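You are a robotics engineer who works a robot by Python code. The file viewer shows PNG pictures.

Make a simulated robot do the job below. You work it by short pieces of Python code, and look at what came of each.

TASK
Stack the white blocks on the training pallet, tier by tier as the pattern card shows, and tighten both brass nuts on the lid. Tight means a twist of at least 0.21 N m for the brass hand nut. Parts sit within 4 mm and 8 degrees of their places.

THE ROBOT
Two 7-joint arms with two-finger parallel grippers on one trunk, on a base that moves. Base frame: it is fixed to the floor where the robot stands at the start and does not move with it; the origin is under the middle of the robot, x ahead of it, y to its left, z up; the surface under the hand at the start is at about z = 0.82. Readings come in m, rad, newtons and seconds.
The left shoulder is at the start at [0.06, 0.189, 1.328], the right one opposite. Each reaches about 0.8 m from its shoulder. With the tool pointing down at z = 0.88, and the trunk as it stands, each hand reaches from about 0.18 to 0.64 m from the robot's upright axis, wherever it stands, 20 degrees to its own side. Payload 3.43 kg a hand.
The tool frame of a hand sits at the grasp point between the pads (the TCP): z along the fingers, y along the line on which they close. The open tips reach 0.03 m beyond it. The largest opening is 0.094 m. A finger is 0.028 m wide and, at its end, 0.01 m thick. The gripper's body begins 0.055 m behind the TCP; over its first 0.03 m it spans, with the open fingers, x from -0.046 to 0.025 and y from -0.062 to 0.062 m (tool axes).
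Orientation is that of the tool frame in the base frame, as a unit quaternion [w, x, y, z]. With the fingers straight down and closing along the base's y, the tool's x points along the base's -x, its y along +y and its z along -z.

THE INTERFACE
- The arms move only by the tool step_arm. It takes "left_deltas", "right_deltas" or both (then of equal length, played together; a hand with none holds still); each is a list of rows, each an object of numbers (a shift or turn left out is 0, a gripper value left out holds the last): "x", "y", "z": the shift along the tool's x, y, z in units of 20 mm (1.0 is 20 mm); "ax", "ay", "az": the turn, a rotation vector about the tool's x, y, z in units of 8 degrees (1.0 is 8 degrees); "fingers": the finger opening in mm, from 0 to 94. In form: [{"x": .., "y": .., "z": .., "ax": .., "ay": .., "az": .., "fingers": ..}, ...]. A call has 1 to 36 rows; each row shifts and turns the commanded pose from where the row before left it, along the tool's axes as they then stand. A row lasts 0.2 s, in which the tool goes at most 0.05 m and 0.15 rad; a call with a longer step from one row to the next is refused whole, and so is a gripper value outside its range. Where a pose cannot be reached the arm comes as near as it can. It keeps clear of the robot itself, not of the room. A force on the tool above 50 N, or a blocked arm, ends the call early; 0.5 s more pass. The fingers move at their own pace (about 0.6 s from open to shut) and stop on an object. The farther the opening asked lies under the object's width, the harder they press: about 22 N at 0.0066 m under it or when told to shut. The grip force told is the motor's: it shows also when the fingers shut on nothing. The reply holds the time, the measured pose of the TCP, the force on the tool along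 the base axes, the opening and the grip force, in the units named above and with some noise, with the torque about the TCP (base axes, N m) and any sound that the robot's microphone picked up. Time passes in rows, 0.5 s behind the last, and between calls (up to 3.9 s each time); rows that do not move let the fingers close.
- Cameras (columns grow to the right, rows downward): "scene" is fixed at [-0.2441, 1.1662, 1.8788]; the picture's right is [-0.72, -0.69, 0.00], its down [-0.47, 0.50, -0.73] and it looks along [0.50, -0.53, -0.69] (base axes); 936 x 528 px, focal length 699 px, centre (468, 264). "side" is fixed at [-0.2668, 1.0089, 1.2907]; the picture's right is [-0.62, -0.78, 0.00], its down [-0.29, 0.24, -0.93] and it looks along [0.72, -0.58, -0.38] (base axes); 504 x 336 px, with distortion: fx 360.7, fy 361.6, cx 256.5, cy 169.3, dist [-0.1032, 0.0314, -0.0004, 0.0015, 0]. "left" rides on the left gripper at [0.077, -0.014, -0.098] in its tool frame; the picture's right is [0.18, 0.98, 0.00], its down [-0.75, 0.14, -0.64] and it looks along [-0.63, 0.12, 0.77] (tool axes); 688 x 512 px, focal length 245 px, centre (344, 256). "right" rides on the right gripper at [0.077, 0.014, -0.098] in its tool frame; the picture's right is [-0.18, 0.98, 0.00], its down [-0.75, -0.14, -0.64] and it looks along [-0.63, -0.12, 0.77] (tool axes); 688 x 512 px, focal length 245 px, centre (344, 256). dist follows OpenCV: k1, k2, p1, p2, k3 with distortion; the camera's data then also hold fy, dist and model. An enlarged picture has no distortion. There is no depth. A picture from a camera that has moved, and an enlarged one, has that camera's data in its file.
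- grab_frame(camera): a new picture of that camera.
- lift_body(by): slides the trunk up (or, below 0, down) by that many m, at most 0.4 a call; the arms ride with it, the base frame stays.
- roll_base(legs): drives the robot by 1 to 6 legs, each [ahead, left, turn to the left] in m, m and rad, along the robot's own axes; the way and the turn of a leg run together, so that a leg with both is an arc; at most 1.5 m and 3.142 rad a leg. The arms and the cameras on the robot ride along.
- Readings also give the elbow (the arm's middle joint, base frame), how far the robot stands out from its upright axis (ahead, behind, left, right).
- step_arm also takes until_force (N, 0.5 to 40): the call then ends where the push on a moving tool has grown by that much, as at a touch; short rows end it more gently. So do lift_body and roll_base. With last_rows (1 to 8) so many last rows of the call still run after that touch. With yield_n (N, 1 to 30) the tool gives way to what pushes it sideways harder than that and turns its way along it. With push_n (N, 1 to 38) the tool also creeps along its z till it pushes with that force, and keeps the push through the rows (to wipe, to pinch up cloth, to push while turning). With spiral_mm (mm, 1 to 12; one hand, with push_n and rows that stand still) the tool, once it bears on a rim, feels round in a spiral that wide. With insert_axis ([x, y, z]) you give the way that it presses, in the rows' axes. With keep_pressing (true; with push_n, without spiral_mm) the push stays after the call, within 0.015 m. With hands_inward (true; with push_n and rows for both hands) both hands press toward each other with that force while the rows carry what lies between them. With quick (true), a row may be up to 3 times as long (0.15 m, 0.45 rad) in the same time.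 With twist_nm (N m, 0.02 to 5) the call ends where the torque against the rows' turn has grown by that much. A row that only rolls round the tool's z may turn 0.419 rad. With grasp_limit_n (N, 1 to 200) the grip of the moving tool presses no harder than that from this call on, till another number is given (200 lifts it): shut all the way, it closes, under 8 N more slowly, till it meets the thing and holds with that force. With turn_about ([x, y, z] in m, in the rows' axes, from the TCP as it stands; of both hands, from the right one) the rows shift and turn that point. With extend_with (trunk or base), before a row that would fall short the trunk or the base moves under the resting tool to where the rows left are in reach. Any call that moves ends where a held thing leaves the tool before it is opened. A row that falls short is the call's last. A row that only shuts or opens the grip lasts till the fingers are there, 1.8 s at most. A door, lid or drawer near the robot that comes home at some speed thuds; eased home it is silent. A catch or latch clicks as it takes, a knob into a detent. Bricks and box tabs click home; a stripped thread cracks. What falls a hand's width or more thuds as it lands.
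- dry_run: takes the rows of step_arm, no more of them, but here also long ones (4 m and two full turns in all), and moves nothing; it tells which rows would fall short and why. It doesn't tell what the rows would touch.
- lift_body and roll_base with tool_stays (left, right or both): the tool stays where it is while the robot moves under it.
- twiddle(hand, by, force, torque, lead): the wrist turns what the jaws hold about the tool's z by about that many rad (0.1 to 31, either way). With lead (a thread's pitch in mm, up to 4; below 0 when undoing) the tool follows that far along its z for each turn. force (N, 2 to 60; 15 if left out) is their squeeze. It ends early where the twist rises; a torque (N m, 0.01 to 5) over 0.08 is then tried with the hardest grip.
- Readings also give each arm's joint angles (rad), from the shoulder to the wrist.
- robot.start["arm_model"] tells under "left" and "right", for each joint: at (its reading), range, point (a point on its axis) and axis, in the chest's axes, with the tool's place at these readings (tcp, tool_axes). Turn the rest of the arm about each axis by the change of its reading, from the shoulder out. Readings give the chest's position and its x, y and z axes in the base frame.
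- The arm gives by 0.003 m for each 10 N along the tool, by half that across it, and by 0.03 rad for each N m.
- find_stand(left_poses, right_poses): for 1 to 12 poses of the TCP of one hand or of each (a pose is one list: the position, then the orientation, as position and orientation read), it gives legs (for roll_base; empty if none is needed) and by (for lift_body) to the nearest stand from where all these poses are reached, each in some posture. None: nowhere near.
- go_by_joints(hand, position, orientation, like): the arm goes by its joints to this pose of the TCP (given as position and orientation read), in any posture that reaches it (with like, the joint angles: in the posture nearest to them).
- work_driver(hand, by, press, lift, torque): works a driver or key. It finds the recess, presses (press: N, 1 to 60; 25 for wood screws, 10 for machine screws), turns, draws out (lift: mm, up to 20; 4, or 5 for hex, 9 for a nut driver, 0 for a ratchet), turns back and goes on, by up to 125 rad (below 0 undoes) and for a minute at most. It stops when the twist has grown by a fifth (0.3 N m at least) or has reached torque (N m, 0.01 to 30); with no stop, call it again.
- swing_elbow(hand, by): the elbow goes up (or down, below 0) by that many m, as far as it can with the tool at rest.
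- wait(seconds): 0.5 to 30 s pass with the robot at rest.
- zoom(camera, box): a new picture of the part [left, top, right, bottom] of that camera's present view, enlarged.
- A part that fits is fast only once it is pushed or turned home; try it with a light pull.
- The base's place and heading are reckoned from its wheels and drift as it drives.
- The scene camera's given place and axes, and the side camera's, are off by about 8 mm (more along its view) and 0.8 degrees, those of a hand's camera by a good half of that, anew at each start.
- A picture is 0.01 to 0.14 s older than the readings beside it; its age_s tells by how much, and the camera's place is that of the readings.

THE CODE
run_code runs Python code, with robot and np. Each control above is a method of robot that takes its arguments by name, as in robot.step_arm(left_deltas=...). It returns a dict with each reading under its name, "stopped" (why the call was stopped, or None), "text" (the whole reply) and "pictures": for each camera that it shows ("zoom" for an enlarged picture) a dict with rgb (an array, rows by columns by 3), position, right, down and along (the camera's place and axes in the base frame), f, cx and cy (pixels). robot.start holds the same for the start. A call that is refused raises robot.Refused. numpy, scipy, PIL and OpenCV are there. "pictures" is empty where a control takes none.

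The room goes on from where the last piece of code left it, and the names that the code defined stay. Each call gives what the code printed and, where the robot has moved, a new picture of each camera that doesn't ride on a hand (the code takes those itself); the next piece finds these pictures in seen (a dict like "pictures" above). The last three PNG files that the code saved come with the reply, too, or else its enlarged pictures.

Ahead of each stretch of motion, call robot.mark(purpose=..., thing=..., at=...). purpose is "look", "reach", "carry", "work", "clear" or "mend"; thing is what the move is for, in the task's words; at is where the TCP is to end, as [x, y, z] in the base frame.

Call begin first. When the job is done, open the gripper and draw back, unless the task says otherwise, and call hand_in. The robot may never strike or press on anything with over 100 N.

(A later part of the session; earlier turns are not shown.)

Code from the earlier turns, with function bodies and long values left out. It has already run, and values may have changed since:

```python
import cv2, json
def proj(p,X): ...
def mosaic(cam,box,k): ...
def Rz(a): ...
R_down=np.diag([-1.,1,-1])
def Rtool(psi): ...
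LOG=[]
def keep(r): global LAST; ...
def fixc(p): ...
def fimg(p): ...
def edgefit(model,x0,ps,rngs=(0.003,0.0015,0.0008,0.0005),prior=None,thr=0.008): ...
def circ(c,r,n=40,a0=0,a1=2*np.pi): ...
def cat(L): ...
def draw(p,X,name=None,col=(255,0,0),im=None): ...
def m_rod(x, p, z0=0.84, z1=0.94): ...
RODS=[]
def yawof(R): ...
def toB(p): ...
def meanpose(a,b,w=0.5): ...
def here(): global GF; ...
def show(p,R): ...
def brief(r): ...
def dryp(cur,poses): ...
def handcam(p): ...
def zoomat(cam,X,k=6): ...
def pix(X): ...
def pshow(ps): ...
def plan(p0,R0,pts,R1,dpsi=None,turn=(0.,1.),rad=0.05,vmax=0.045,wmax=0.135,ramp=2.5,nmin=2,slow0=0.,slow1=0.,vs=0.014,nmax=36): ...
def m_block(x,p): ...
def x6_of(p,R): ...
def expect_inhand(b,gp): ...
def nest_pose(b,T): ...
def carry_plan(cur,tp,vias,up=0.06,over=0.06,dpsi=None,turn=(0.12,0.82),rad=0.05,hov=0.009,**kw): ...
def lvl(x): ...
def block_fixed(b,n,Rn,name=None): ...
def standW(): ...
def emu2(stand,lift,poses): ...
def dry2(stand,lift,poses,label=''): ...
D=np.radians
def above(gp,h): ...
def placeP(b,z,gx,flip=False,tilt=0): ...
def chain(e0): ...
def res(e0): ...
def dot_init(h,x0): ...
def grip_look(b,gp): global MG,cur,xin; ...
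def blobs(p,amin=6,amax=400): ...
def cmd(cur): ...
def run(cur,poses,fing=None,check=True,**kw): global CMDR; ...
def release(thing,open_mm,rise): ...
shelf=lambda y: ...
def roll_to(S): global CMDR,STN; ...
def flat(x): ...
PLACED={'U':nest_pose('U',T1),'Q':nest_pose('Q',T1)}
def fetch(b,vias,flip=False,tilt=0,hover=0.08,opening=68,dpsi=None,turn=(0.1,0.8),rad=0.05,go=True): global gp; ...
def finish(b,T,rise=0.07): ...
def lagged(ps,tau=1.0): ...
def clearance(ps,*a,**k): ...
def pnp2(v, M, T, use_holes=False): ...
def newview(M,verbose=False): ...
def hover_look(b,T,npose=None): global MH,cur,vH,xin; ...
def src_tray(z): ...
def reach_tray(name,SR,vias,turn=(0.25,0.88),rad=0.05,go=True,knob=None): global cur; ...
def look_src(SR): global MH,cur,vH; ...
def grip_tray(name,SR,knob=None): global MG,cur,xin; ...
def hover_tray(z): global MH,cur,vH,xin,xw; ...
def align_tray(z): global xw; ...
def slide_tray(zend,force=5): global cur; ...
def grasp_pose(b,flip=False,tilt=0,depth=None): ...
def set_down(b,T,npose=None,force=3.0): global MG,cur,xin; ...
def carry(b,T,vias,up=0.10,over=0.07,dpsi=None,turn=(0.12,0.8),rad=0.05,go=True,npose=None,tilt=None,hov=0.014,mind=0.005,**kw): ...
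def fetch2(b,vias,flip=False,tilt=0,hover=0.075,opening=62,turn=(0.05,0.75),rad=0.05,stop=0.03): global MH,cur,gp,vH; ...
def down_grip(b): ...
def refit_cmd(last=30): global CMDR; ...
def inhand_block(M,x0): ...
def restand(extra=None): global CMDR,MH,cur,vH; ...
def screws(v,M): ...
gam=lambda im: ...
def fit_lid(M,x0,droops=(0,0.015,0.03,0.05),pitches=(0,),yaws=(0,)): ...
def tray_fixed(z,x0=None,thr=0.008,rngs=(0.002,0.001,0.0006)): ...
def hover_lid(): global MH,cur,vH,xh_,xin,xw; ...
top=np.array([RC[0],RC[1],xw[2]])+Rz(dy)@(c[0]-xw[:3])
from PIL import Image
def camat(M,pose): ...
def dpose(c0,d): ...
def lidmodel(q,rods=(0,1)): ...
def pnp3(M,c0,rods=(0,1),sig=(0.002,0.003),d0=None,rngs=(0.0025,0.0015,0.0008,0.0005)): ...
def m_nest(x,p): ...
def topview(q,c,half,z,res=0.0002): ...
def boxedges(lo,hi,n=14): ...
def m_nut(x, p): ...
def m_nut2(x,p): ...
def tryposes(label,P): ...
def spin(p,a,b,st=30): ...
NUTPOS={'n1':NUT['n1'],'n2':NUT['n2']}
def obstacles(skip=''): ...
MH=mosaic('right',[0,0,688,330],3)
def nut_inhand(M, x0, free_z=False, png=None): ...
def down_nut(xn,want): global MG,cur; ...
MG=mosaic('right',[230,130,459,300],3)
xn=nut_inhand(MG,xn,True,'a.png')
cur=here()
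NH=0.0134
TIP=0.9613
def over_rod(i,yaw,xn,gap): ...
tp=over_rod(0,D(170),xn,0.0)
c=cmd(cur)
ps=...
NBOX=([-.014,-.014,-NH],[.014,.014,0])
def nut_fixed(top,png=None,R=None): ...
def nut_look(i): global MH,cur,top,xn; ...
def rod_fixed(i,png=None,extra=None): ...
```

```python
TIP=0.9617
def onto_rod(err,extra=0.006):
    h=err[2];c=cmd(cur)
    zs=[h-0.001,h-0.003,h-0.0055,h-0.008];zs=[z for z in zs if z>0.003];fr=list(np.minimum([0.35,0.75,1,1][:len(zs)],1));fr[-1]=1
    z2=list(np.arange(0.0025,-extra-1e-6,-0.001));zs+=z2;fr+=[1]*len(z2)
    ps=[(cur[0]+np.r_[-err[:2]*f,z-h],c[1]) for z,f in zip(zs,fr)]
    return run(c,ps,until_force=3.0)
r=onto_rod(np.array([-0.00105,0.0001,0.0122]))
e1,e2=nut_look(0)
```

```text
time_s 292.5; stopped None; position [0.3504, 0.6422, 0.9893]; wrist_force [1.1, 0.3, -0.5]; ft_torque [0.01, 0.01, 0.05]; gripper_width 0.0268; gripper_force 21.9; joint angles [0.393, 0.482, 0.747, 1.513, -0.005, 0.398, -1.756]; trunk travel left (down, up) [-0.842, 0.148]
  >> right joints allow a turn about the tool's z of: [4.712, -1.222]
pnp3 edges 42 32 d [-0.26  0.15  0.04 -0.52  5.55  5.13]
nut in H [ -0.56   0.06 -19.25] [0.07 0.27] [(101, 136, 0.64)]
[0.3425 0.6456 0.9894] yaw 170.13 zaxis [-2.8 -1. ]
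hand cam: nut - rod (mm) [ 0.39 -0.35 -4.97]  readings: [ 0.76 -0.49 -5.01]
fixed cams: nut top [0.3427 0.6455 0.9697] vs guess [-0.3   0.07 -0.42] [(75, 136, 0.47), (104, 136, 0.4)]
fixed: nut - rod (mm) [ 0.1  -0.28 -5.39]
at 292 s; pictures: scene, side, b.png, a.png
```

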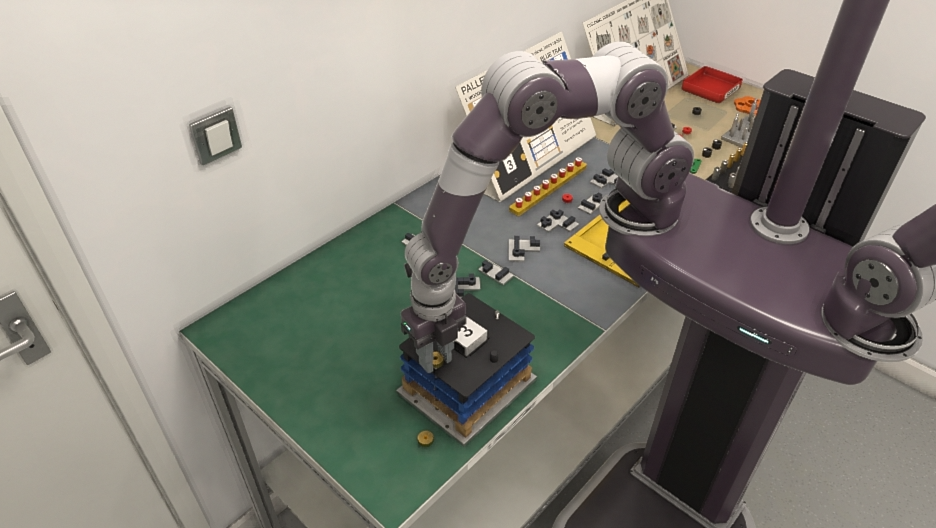

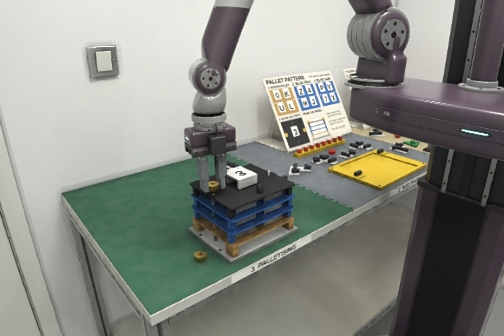

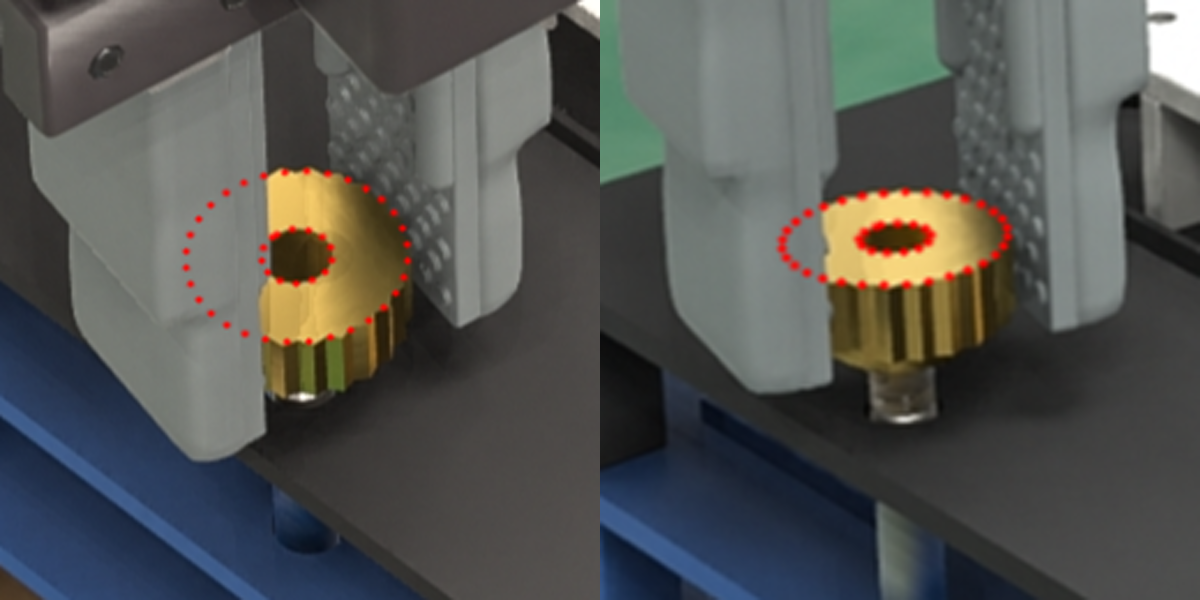

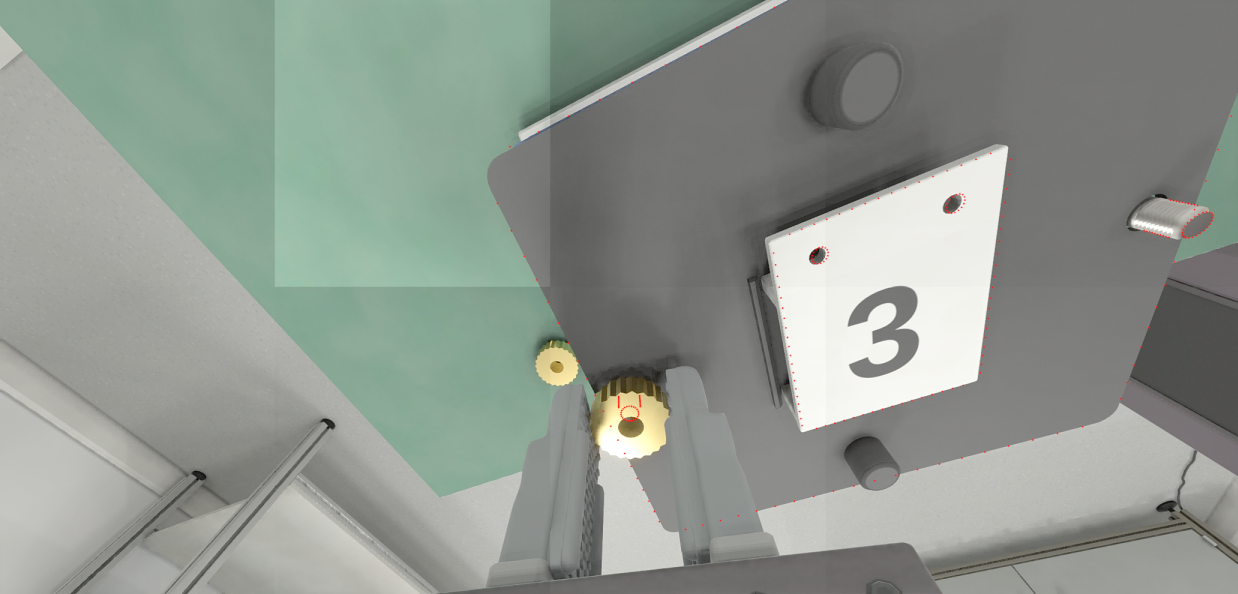

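```python
c=cmd(cur)
ps=[(c[0]+[-0.0002*min(k,1),0.0002*min(k,1),-0.0008*k],c[1]) for k in range(1,12)]
r=run(c,ps,until_force=3.0)
e1,e2=nut_look(0)
```

```text
time_s 294.0; stopped stopped in row 5 (right hand): the force on the tool changed by as much as was asked; the commanded pose now lies on the row's line, as far along as the tool got; position [0.3507, 0.6429, 0.9871]; wrist_force [-1.6, -0.6, 0.0]; ft_torque [0.02, 0.0, 0.0]; gripper_width 0.0263; gripper_force 21.8; joint angles [0.394, 0.492, 0.749, 1.506, -0.005, 0.394, -1.758]; trunk travel left (down, up) [-0.842, 0.148]
  >> right joints allow a turn about the tool's z of: [4.712, -1.222]
  >> stopped in row 5 (right hand): the force on the tool changed by as much as was asked; the commanded pose now lies on the row's line, as far along as the tool got
pnp3 edges 40 32 d [-0.49 -0.15 -0.82 -0.74  5.9   5.82]
nut in H [ -0.26   0.09 -19.28] [0.07 0.28] [(103, 136, 0.73)]
[0.3427 0.6458 0.9861] yaw 170.16 zaxis [-2.6 -1.4]
hand cam: nut - rod (mm) [ 0.27 -0.14 -8.3 ]  readings: [ 0.87  0.02 -7.49]
fixed cams: nut top [0.3427 0.6457 0.9661] vs guess [-0.2   0.06 -0.71] [(74, 136, 0.45), (101, 136, 0.34)]
fixed: nut - rod (mm) [ 0.06 -0.08 -9.01]
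at 294 s; pictures: scene, side, b.png, a.png
```

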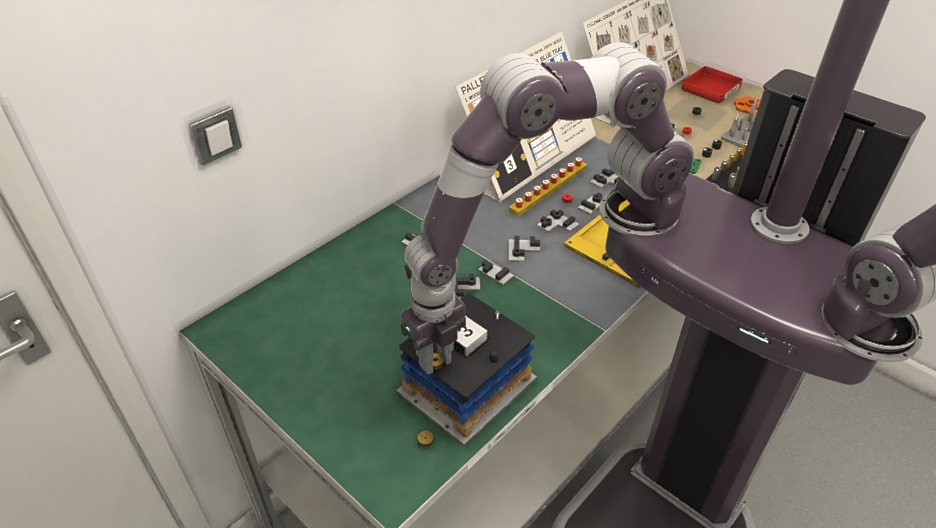

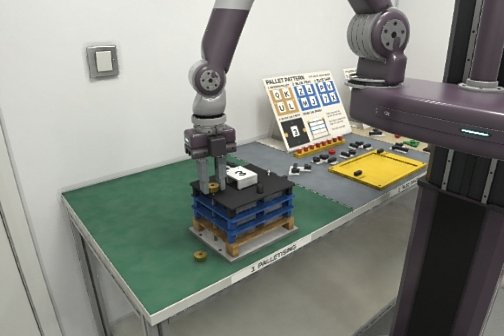

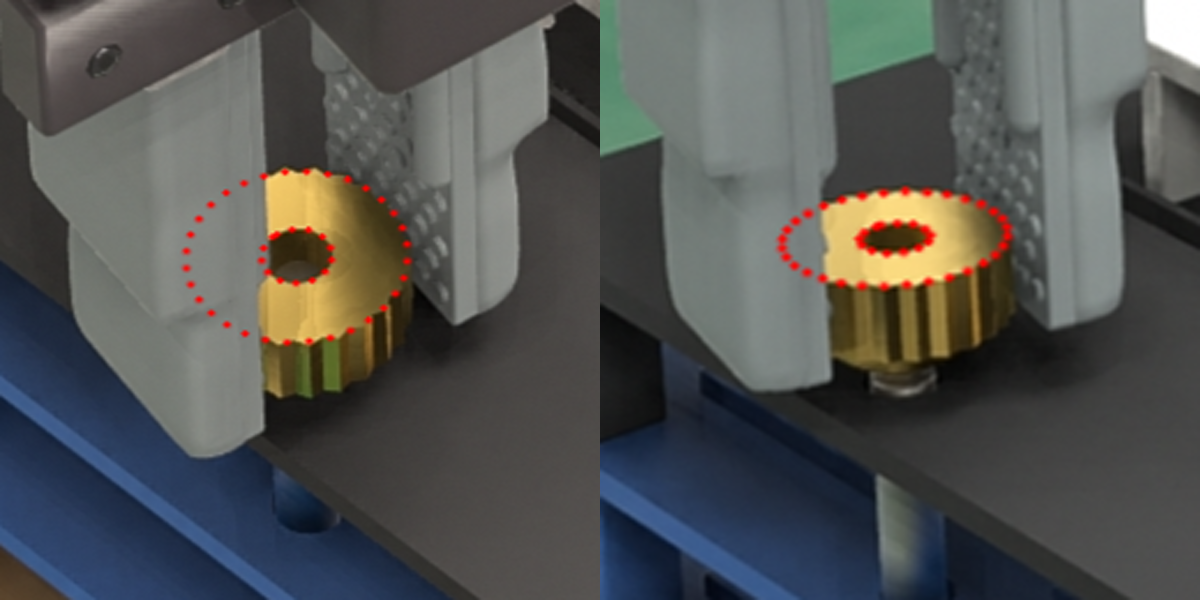

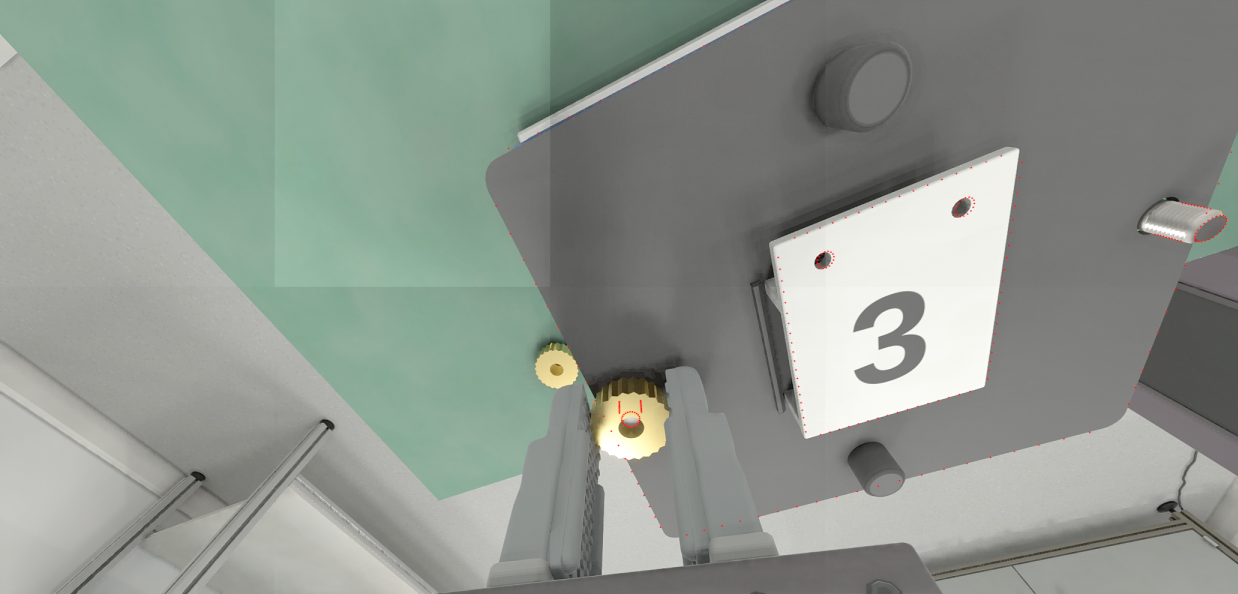

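```python
def roll_rows(total,wmax=0.36):
    n=int(np.ceil(abs(total)/wmax))+2
    w=np.ones(n);w[[0,-1]]=0.3;w[[1,-2]]=0.7
    return w/w.sum()*total
c=cmd(cur);st=roll_rows(3.0);print(st)
ps=[(c[0],c[1]@Rz(a)) for a in np.cumsum(st)]
robot.mark(purpose='work',thing='brass nut',at=toB(cur[0]-[0,0,0.0054]))
r=run(c,[c]+ps,push_n=3.0,twist_nm=0.15)
print(r['text'])
e1,e2=nut_look(0)
```

```text
[0.1    0.2333 0.3333 0.3333 0.3333 0.3333 0.3333 0.3333 0.3333 0.2333 0.1   ]
time_s 296.8; stopped None; position [0.3495, 0.6419, 0.9844]; wrist_force [-1.5, -1.5, 1.6]; ft_torque [0.0, -0.02, 0.01]; gripper_width 0.0262; gripper_force 21.6; joint angles [0.391, 0.497, 0.744, 1.506, -0.007, 0.396, 1.244]; trunk travel left (down, up) [-0.842, 0.148]
  >> right joints allow a turn about the tool's z of: [1.745, -4.189]
time_s: 296.8
left_position: [-0.5063, 0.3962, 1.1611]
left_orientation: [0.0, 0.714, -0.7, 0.002]
left_wrist_force: [-0.4, -0.1, 0.3]
left_ft_torque: [-0.02, 0.0, 0.0]
left_gripper_width: 0.094
left_gripper_force: 0.0
left_joint angles: [1.25, 0.417, -0.042, 2.056, 0.0, 0.71, -1.25]
left_elbow: [-0.3098, 0.3346, 1.55]
right_position: [0.3495, 0.6419, 0.9844]
right_orientation: [0.001, 0.02, 1.0, -0.002]
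right_wrist_force: [-1.5, -1.5, 1.6]
right_ft_torque: [0.0, -0.02, 0.01]
right_gripper_width: 0.0262
right_gripper_force: 21.6
right_joint angles: [0.391, 0.497, 0.744, 1.506, -0.007, 0.396, 1.244]
right_elbow: [0.2993, 0.5168, 1.4308]
right joints allow a turn about the tool's z of: [1.745, -4.189]
trunk travel left (down, up): [-0.842, 0.148]
robot x, y, heading: [0.0265, 0.2323, 1.587]
stands out: [0.457, 0.249, 0.591, 0.378]
chest position: [0.0251, 0.2332, 1.2697]
chest axes: [[-0.0179, 0.9998, -0.0008], [-0.9998, -0.0179, -0.0006], [-0.0007, 0.0008, 1.0]]
pnp3 edges 38 25 d [ 2.27 -1.15 -1.38  1.2  -0.86 -0.96]
nut in H [ -0.39   0.08 -18.94] [0.08 0.29] [(96, 136, 0.62)]
[0.3439 0.6437 0.9843] yaw -2.00 zaxis [ 3.3 -2.6]
hand cam: nut - rod (mm) [ 0.95 -2.03 -9.78]  readings: [-1.34 -0.9  -8.4 ]
fixed cams: nut top [0.3425 0.6458 0.9657] vs guess [-1.05  2.03  0.33] [(63, 136, 0.57), (87, 136, 0.35)]
fixed: nut - rod (mm) [-0.1  -0.   -9.44]
at 297 s; pictures: scene, side, b.png, a.png
```

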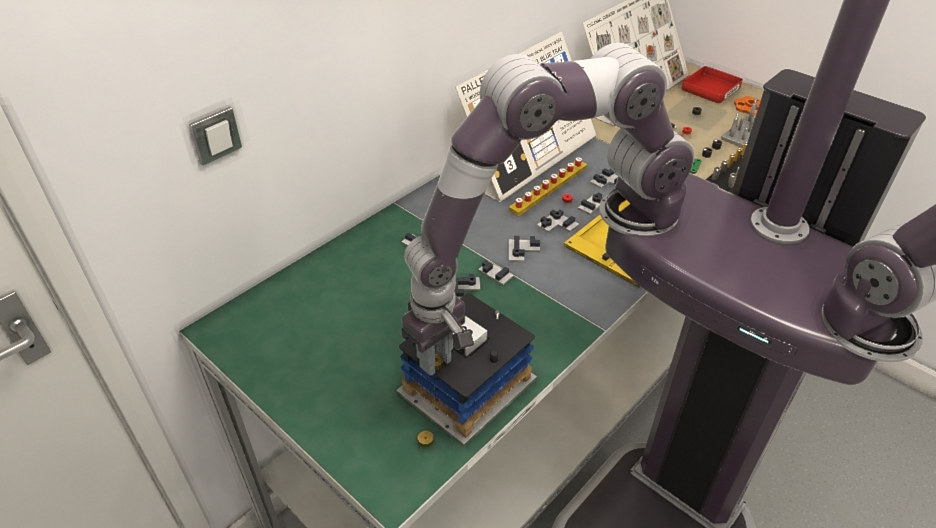

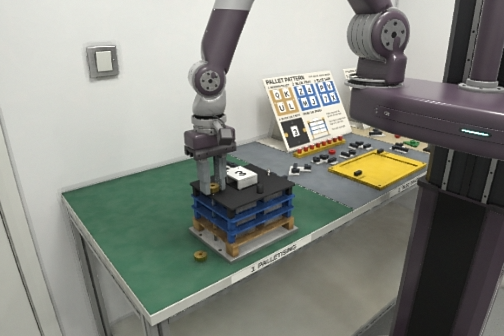

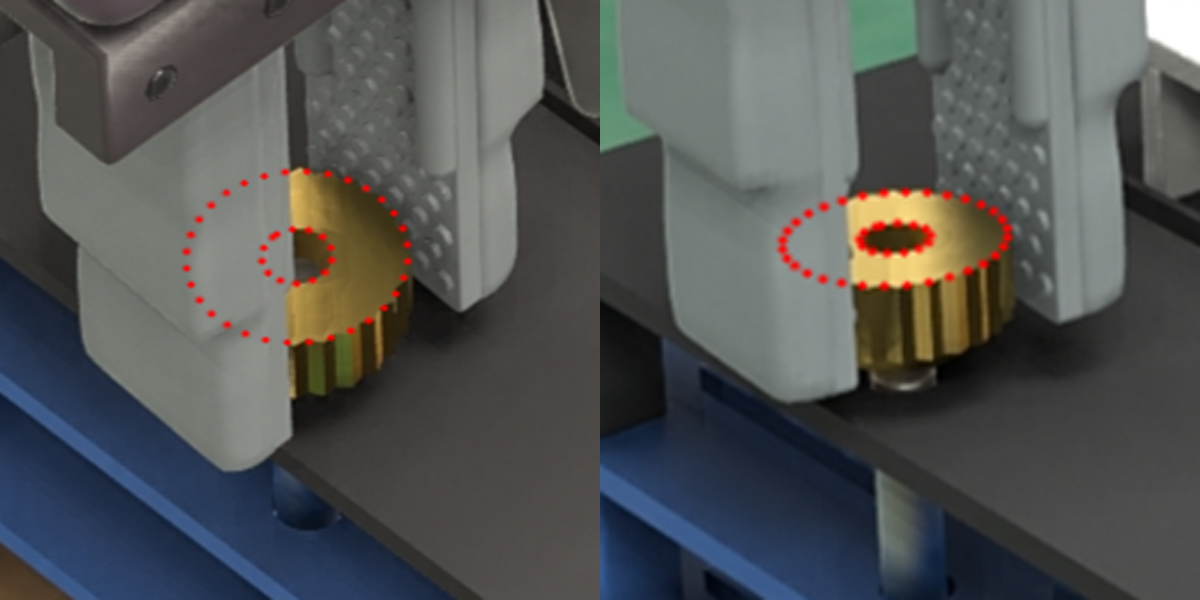

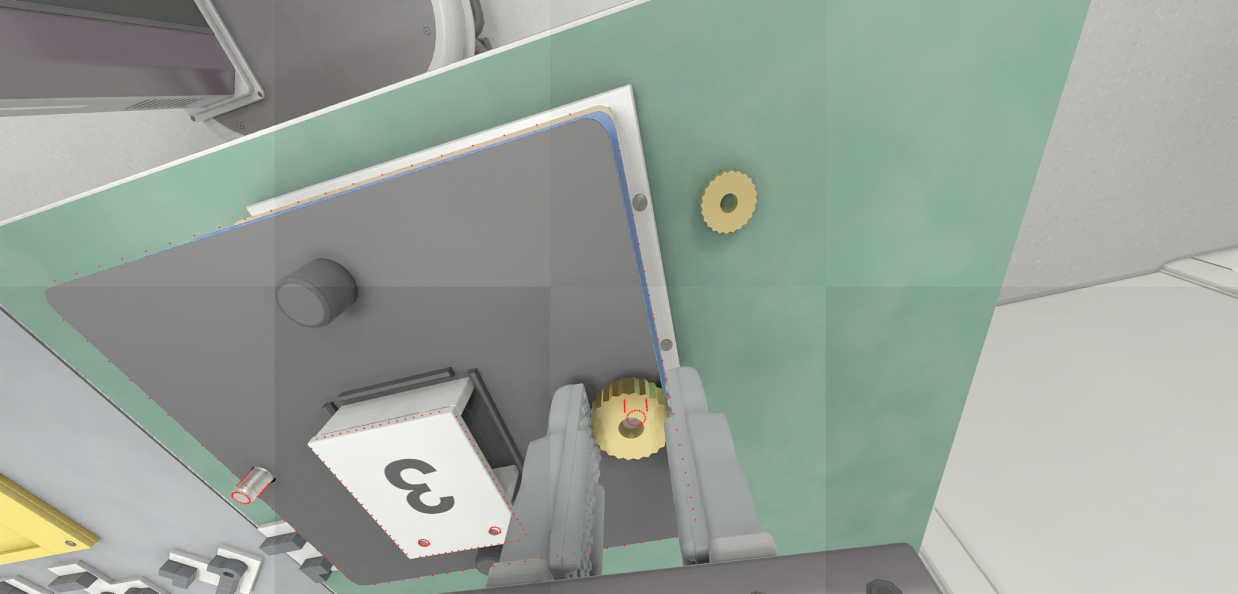

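```python
c_before=here()
r=keep(robot.twiddle(hand='right',by=31,force=15,torque=0.3,lead=1.2));brief(r)
cur=here();print(show(*cur))
xf=nut_fixed(np.r_[RODS[0][:2],0.9473+NH],'b.png')
MH=mosaic('right',[0,0,688,330],3);Image.fromarray(cv2.resize(gam(MH['rgb']),None,fx=0.6,fy=0.6,interpolation=cv2.INTER_AREA)).save('a.png')
```

```text
time_s 360.3; stopped None; position [0.351, 0.643, 0.9826]; wrist_force [0.9, -0.5, 0.3]; ft_torque [0.0, 0.0, -0.01]; gripper_width 0.0414; gripper_force 0.0; joint angles [0.396, 0.548, 0.67, 1.553, 0.016, 0.38, 2.62]; trunk travel left (down, up) [-0.842, 0.148]
  >> left_mean force: [-0.29, -0.06, 0.2]
  >> right_mean force: [-0.35, -0.23, 0.06]
  >> fingers rolled: 20.246
  >> strokes: 7
[0.343  0.6452 0.9819] yaw -82.25 zaxis [-8.2 -8.3]
fixed cams: nut top [0.3427 0.6457 0.9615] vs guess [ 0.08 -0.1   0.76] [(92, 136, 0.55), (69, 136, 0.28)]
at 360 s; pictures: scene, side, b.png, a.png
```

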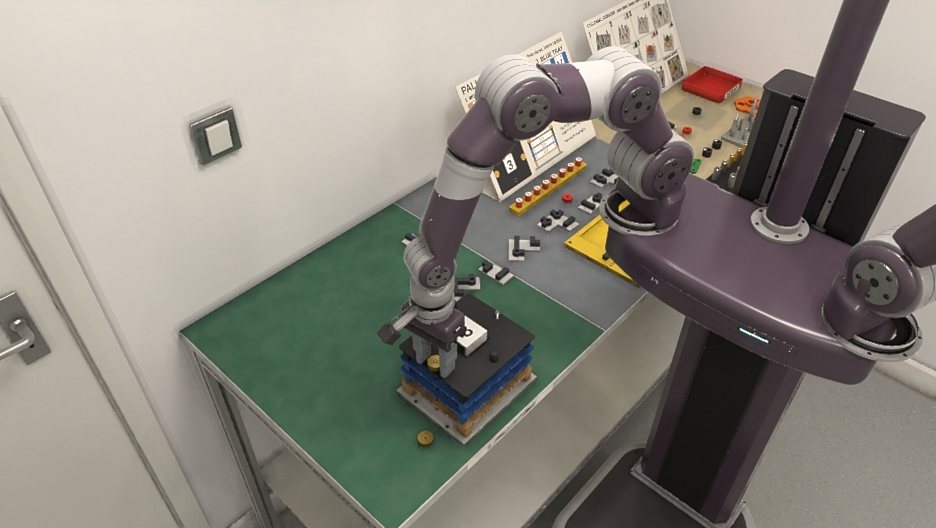

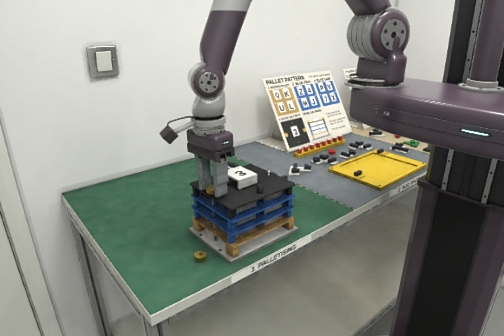

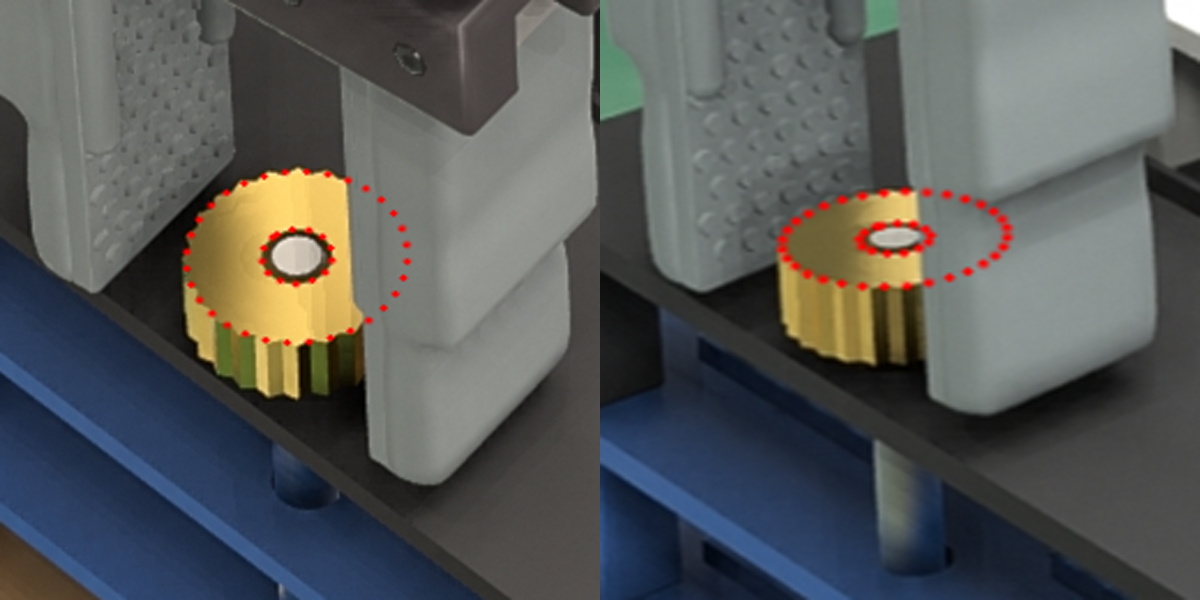

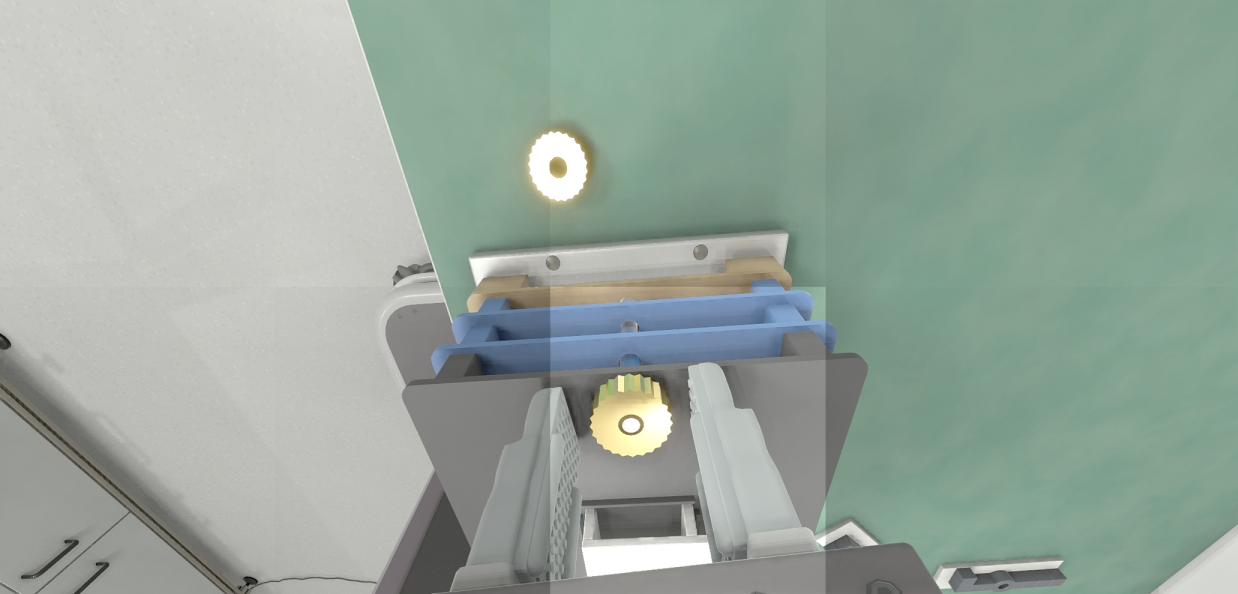

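```python
print({k:v for k,v in r.items() if k not in robot.start and k not in('text','pictures')})
r=keep(robot.twiddle(hand='right',by=12,force=15,torque=0.3,lead=1.25));brief(r)
print({k:v for k,v in r.items() if k not in robot.start and k not in('text','pictures')})
cur=here();print(show(*cur))
xf=nut_fixed(np.r_[RODS[0][:2],0.9473+NH],'b.png')
MH=mosaic('right',[0,0,688,330],3);Image.fromarray(cv2.resize(gam(MH['rgb']),None,fx=0.6,fy=0.6,interpolation=cv2.INTER_AREA)).save('a.png')
```

```text
{'left_mean force': [-0.29, -0.06, 0.2], 'right_mean force': [-0.35, -0.23, 0.06], 'fingers rolled': 20.246, 'strokes': 7}
time_s 407.7; stopped None; position [0.3527, 0.6427, 0.9819]; wrist_force [-0.4, -0.6, 0.1]; ft_torque [0.01, 0.02, -0.05]; gripper_width 0.0399; gripper_force 0.0; joint angles [0.398, 0.565, 0.648, 1.559, 0.01, 0.387, 2.049]; trunk travel left (down, up) [-0.842, 0.148]
  >> left_mean force: [-0.12, -0.03, 0.15]
  >> right_mean force: [0.01, -0.15, 0.56]
  >> fingers rolled: 12.008
  >> strokes: 5
{'left_mean force': [-0.12, -0.03, 0.15], 'right_mean force': [0.01, -0.15, 0.56], 'fingers rolled': 12.008, 'strokes': 5}
[0.3444 0.6452 0.982 ] yaw -49.30 zaxis [ -8.4 -15.8]
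fixed cams: nut top [0.3426 0.6458 0.9611] vs guess [ 0.04 -0.04  0.44] [(113, 136, 0.58), (126, 136, 0.34)]
at 408 s; pictures: scene, side, b.png, a.png
```

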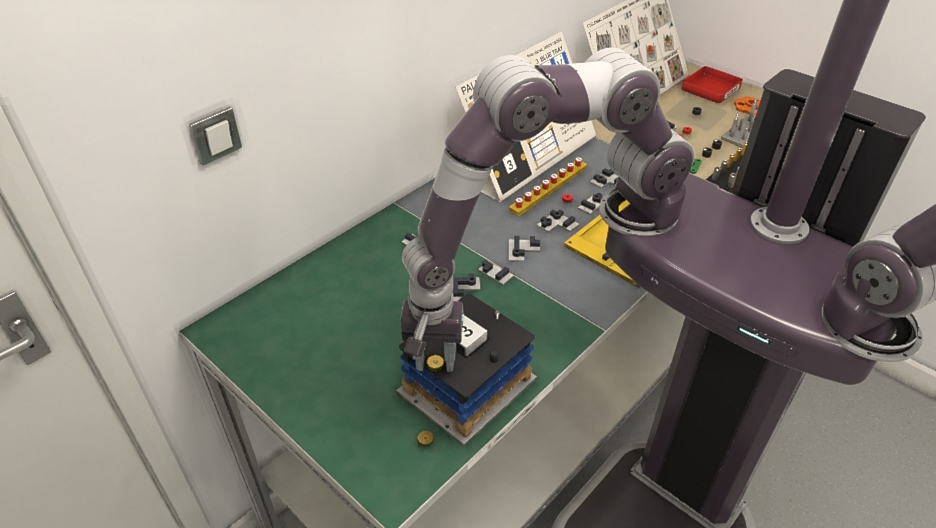

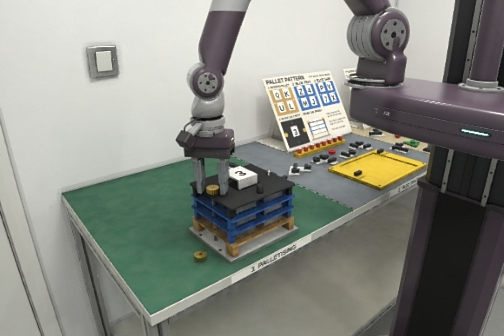

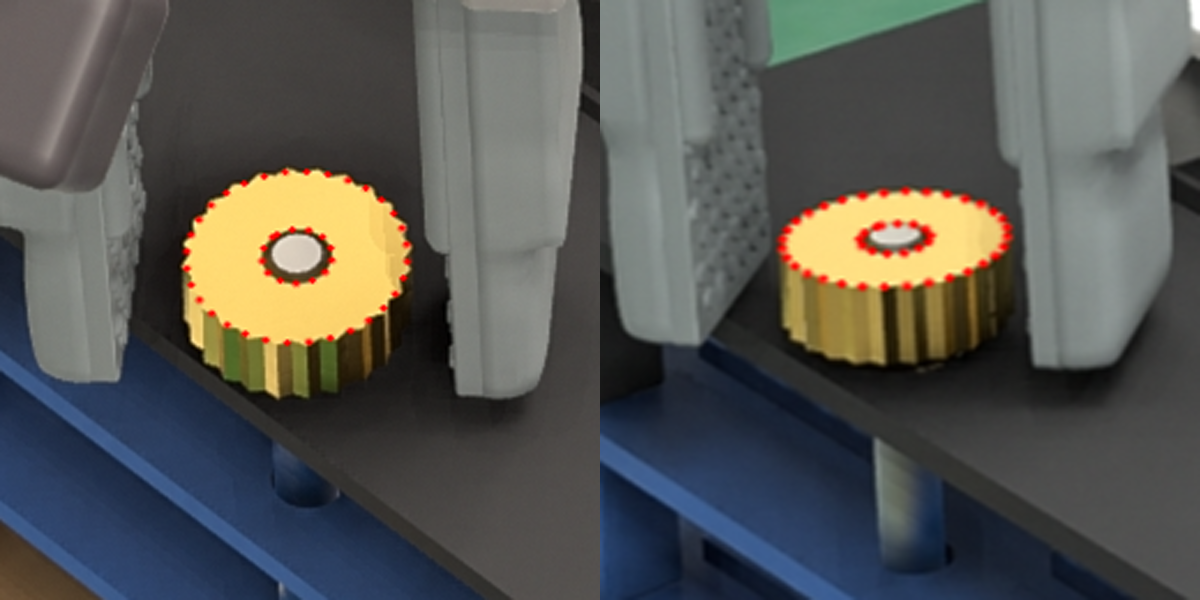

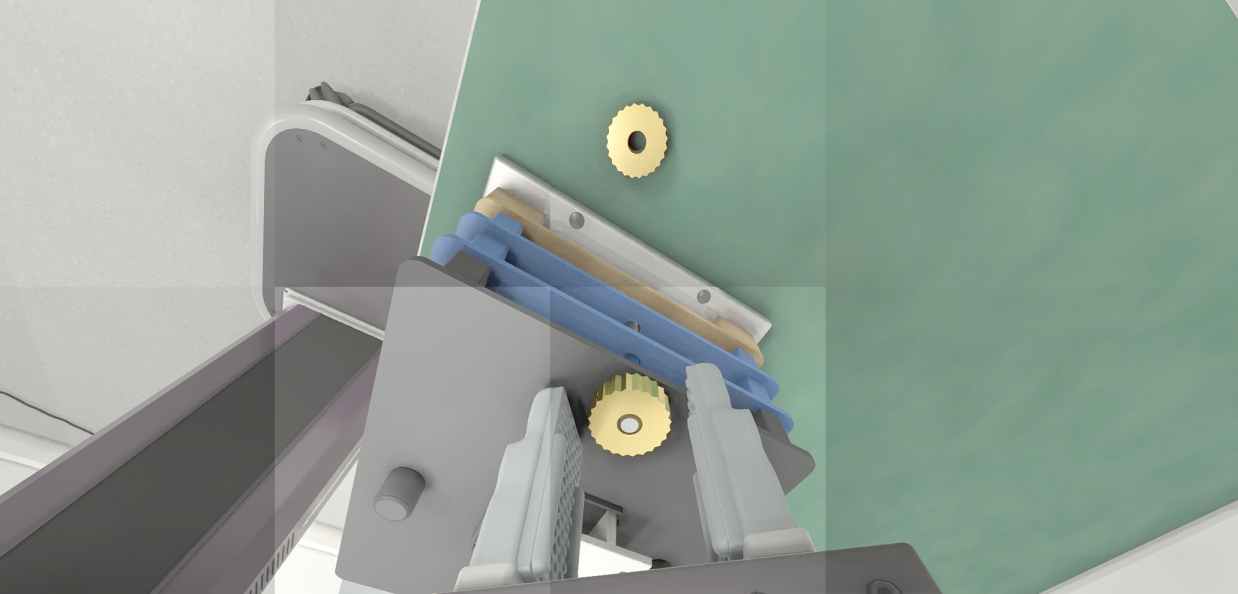

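```python
print(r['text'][-400:])
def knurl(q,c,R=np.eye(3),N=24):
    # phase (deg, mod 15) of the teeth on the side of the top face that is away from the camera
    v=R.T@(c-q['position']);a0=np.arctan2(v[1],v[0]);a=a0+np.linspace(-np.pi/4,np.pi/4,180,endpoint=False);out=[]
    im=fimg(q);s=0
    for rad in (0.0132,0.0135,0.0138):
        P=c+np.stack([np.cos(a),np.sin(a),0*a],1)@R.T*rad;uv=(proj(q,P)-0.5).astype(np.float32)
        g=cv2.remap(im,uv[:,:1],uv[:,1:],cv2.INTER_LINEAR)[:,0];s=s+g[:,0]-g[:,2]
    z=((s-s.mean())*np.exp(1j*N*a)).mean();return round(float(np.degrees(np.angle(z))/N%(360/N)),2),round(float(abs(z)),3)
NTOP=[xf.copy(),None]
def phases(i):
    M=mosaic('right',[287,190,402,275],6);h=handcam(M);fimg(h)
    return dict(scene=knurl(fixc(zoomat('scene',NTOP[i])),NTOP[i]),side=knurl(fixc(zoomat('side',NTOP[i])),NTOP[i]))
MG=mosaic('right',[230,130,459,300],3);RH=cur[1]@R_down
xn=nut_inhand(MG,np.r_[RH.T@(xf-cur[0]),0,0],True,'a.png');print('expected',RH.T@(xf-cur[0])*1000)
print(phases(0),phases(0),knurl(handcam(MG),xn[:3]))
c3=pnp3(MH,cur,rods=(),d0=np.r_[xf-(cur[0]+RH@xn[:3]),0,0,0],rngs=(0.001,0.0006,0.0005));print(show(*c3))
print([show(*here()) for _ in range(3)])
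q=camat(MH,c3);Image.fromarray(cv2.resize(gam(draw(q,lidmodel(q,())[0])),None,fx=0.6,fy=0.6,interpolation=cv2.INTER_AREA)).save('b.png')
```

```text
_joint angles: [0.398, 0.565, 0.648, 1.559, 0.01, 0.387, 2.049]
right_elbow: [0.3055, 0.5254, 1.4255]
trunk travel left (down, up): [-0.842, 0.148]
robot x, y, heading: [0.0265, 0.2323, 1.587]
stands out: [0.502, 0.249, 0.591, 0.386]
chest position: [0.0253, 0.2334, 1.2697]
chest axes: [[-0.0179, 0.9998, -0.001], [-0.9998, -0.0179, -0.0005], [-0.0005, 0.001, 1.0]]
fingers rolled: 12.008
strokes: 5
nut in H [ -0.58  -0.33 -21.02] [ 0.01 -0.01] [(102, 136, 0.6)]
expected [ -1.7559  -0.6195 -20.8112]
{'scene': (5.57, 0.023), 'side': (5.85, 0.01)} {'scene': (5.62, 0.021), 'side': (5.56, 0.009)} (10.14, 0.05)
pnp3 edges 38 0 d [-0.84  0.68  0.28  0.16  1.29  0.81]
[0.3436 0.6458 0.9822] yaw -49.26 zaxis [ -9.7 -15.7]
['[0.3444 0.6452 0.982 ] yaw -49.30 zaxis [ -8.4 -15.8]', '[0.3444 0.6452 0.982 ] yaw -49.30 zaxis [ -8.4 -15.8]', '[0.3444 0.6452 0.982 ] yaw -49.30 zaxis [ -8.4 -15.8]']
at 408 s; pictures: a.png, b.png
```

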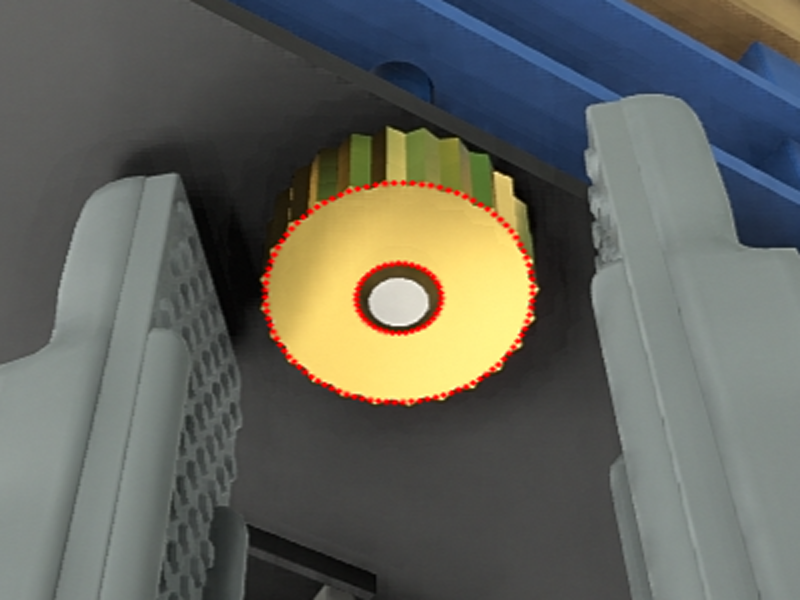

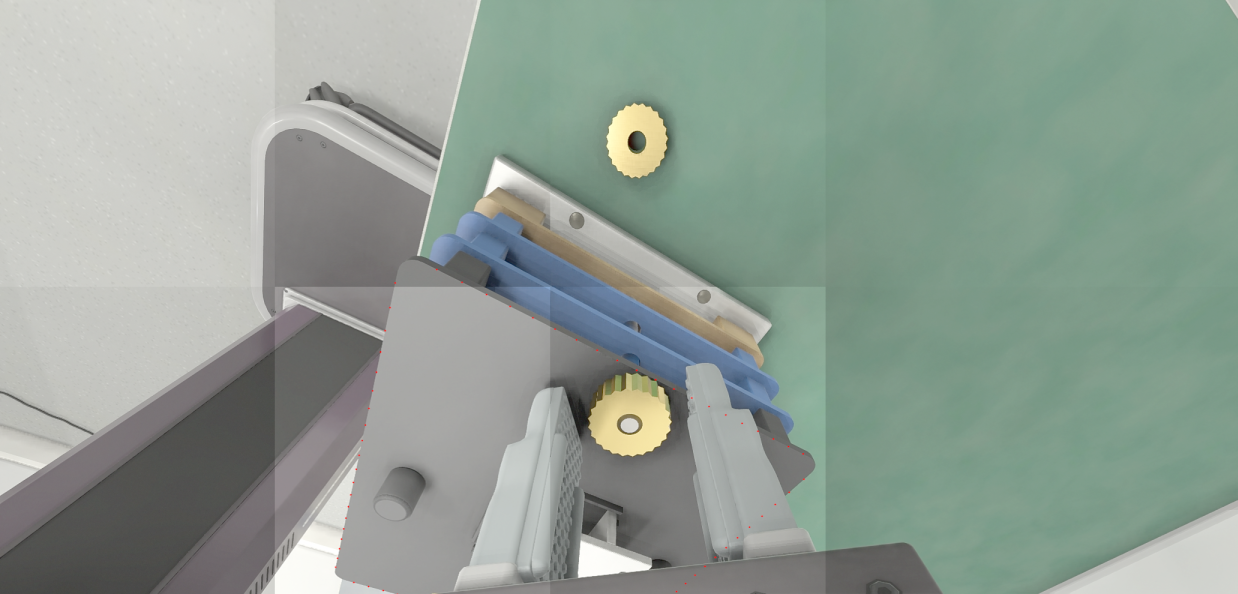

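```python
cur=meanpose(c3,cur,0.3);CMDR=cur[1].copy()
def centre_pose(cur,xn,zt=-0.0197):
    top=cur[0]+cur[1]@R_down@xn[:3];R=Rtool(yawof(cur[1]));return top-[0,0,zt],R
g=centre_pose(cur,xn)
run(cur,[meanpose(cur,g),g,g],fing=[None,None,0])
def inlook(i,png='a.png'):
    global xn,cur
    cur=here();MG=mosaic('right',[230,130,459,300],3);xn=nut_inhand(MG,xn,True,png);k=knurl(handcam(MG),xn[:3])
    print(show(*cur),'knurl in hand',k,'world by hand',round((k[0]+np.degrees(yawof(cur[1])))%15,2),'scene',knurl(fixc(zoomat('scene',NTOP[i])),NTOP[i]))
xn[:3]=[0,0,-0.0197];inlook(0)
c=cmd(cur);ps=[(c[0],c[1]@Rz(a)) for a in np.arange(1,7)*0.025]
r=run(c,ps,twist_nm=0.3);inlook(0,'b.png')
```

```text
time_s 408.8; stopped None; position [0.3496, 0.6431, 0.9809]; wrist_force [0.1, 0.3, -0.3]; ft_torque [-0.04, 0.05, -0.04]; gripper_width 0.0266; gripper_force 22.3; joint angles [0.394, 0.562, 0.654, 1.564, 0.003, 0.367, 2.063]; trunk travel left (down, up) [-0.842, 0.148]
  >> right joints allow a turn about the tool's z of: [0.873, -5.061]
nut in H [ -0.33   0.05 -19.08] [0.01 0.  ] [(104, 136, 0.69)]
[0.3427 0.6455 0.9806] yaw -49.60 zaxis [-2.8 -5.5] knurl in hand (10.45, 0.049) world by hand 5.85 scene (5.84, 0.021)
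time_s 410.3; stopped None; position [0.3495, 0.643, 0.981]; wrist_force [-1.3, 1.0, 0.6]; ft_torque [0.06, 0.02, -0.12]; gripper_width 0.0255; gripper_force 21.8; joint angles [0.396, 0.557, 0.656, 1.569, 0.007, 0.358, 2.208]; trunk travel left (down, up) [-0.842, 0.148]
  >> right joints allow a turn about the tool's z of: [0.698, -5.236]
nut in H [ -2.88   0.38 -15.61] [0.03 2.65] [(90, 136, 0.57)]
[0.3415 0.6455 0.981 ] yaw -58.21 zaxis [-1.  -0.7] knurl in hand (4.08, 0.096) world by hand 5.87 scene (4.74, 0.023)
at 410 s; pictures: scene, side, a.png, b.png
```

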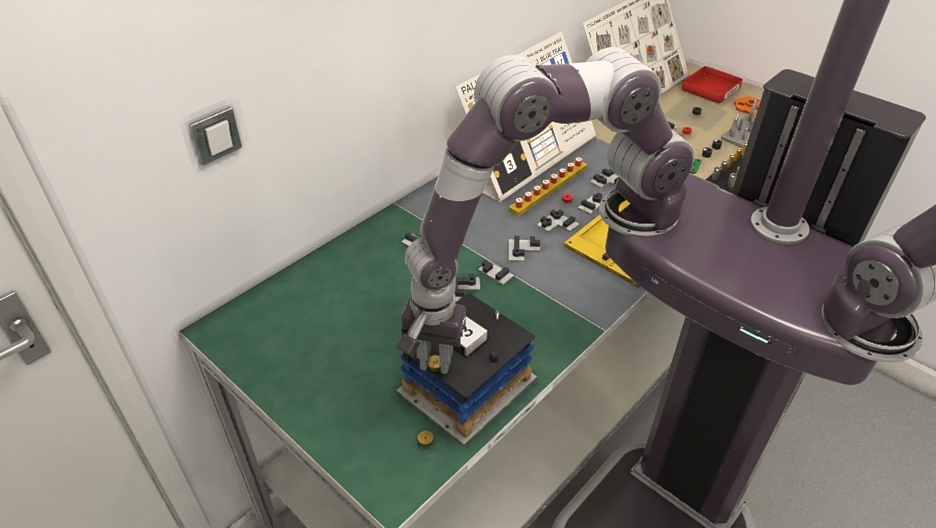

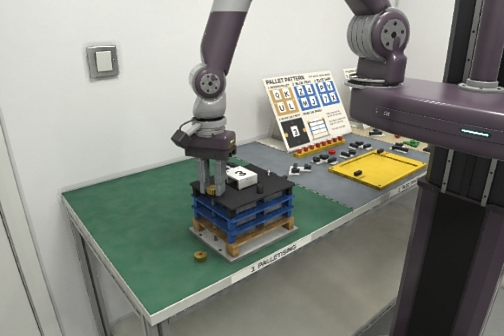

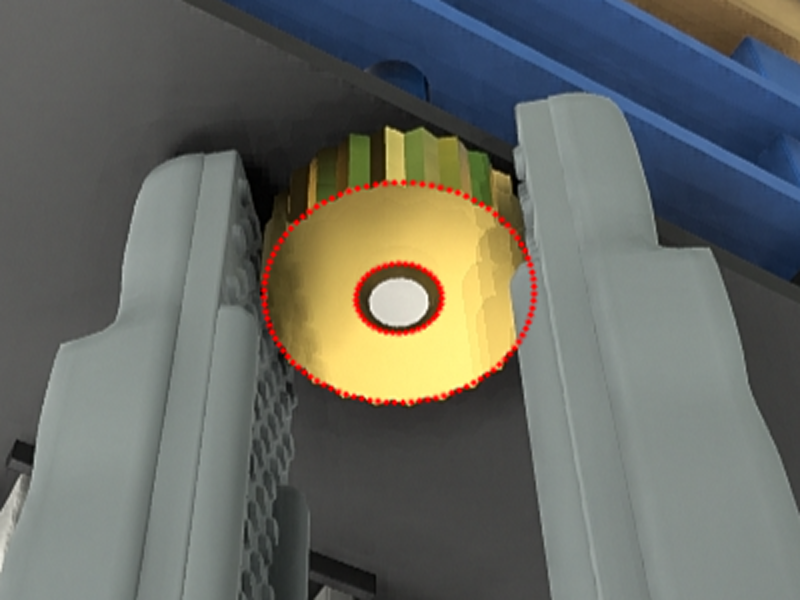

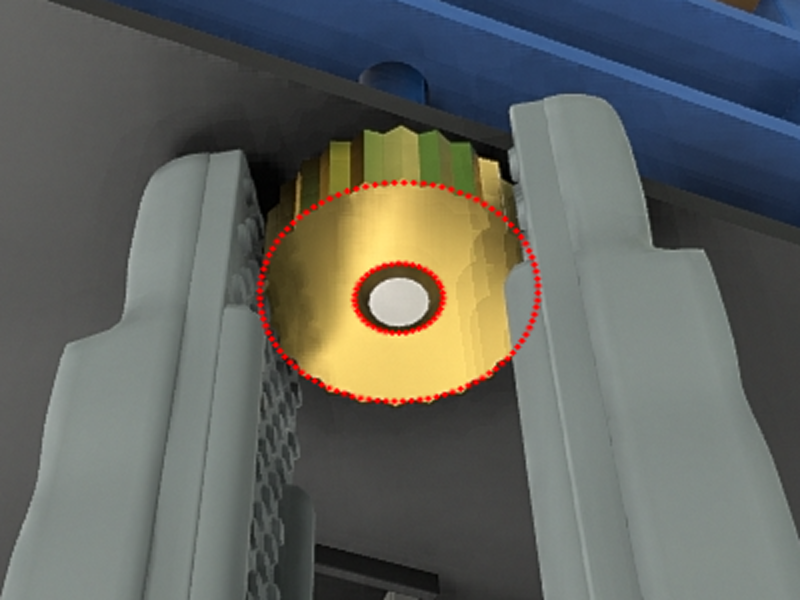

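```python
def torq(n=8):
    T=[];F=[]
    for _ in range(n):
        r=keep(robot.wait(seconds=0.5));T.append(r['right_ft_torque']);F.append(r['right_mean force'])
    T=np.array(T);print('Tz',T[:,2],'mean',T.mean(0).round(3),'F',np.mean(F,0).round(2),'w',r['right_gripper_width'],r['right_gripper_force']);return T[:,2].mean()
t0=torq(8)
free=np.array([l['right_ft_torque'] for l in LOG[:-14] if 'right_ft_torque' in l]);print(len(free),np.median(free,0),free.std(0))
lf=np.array([l['left_ft_torque'] for l in LOG if 'left_ft_torque' in l]);print(lf.mean(0),lf.std(0))
```

```text
Tz [-0.12 -0.14 -0.1  -0.07 -0.09 -0.14 -0.12 -0.11] mean [ 0.035  0.031 -0.111] F [-2.25  0.67 -0.08] w 0.0253 21.9
92 [0. 0. 0.] [0.0301 0.0333 0.02  ]
[ 0.0028 -0.0005  0.0009] [0.0191 0.0192 0.0196]
at 414 s; pictures: scene, side
```

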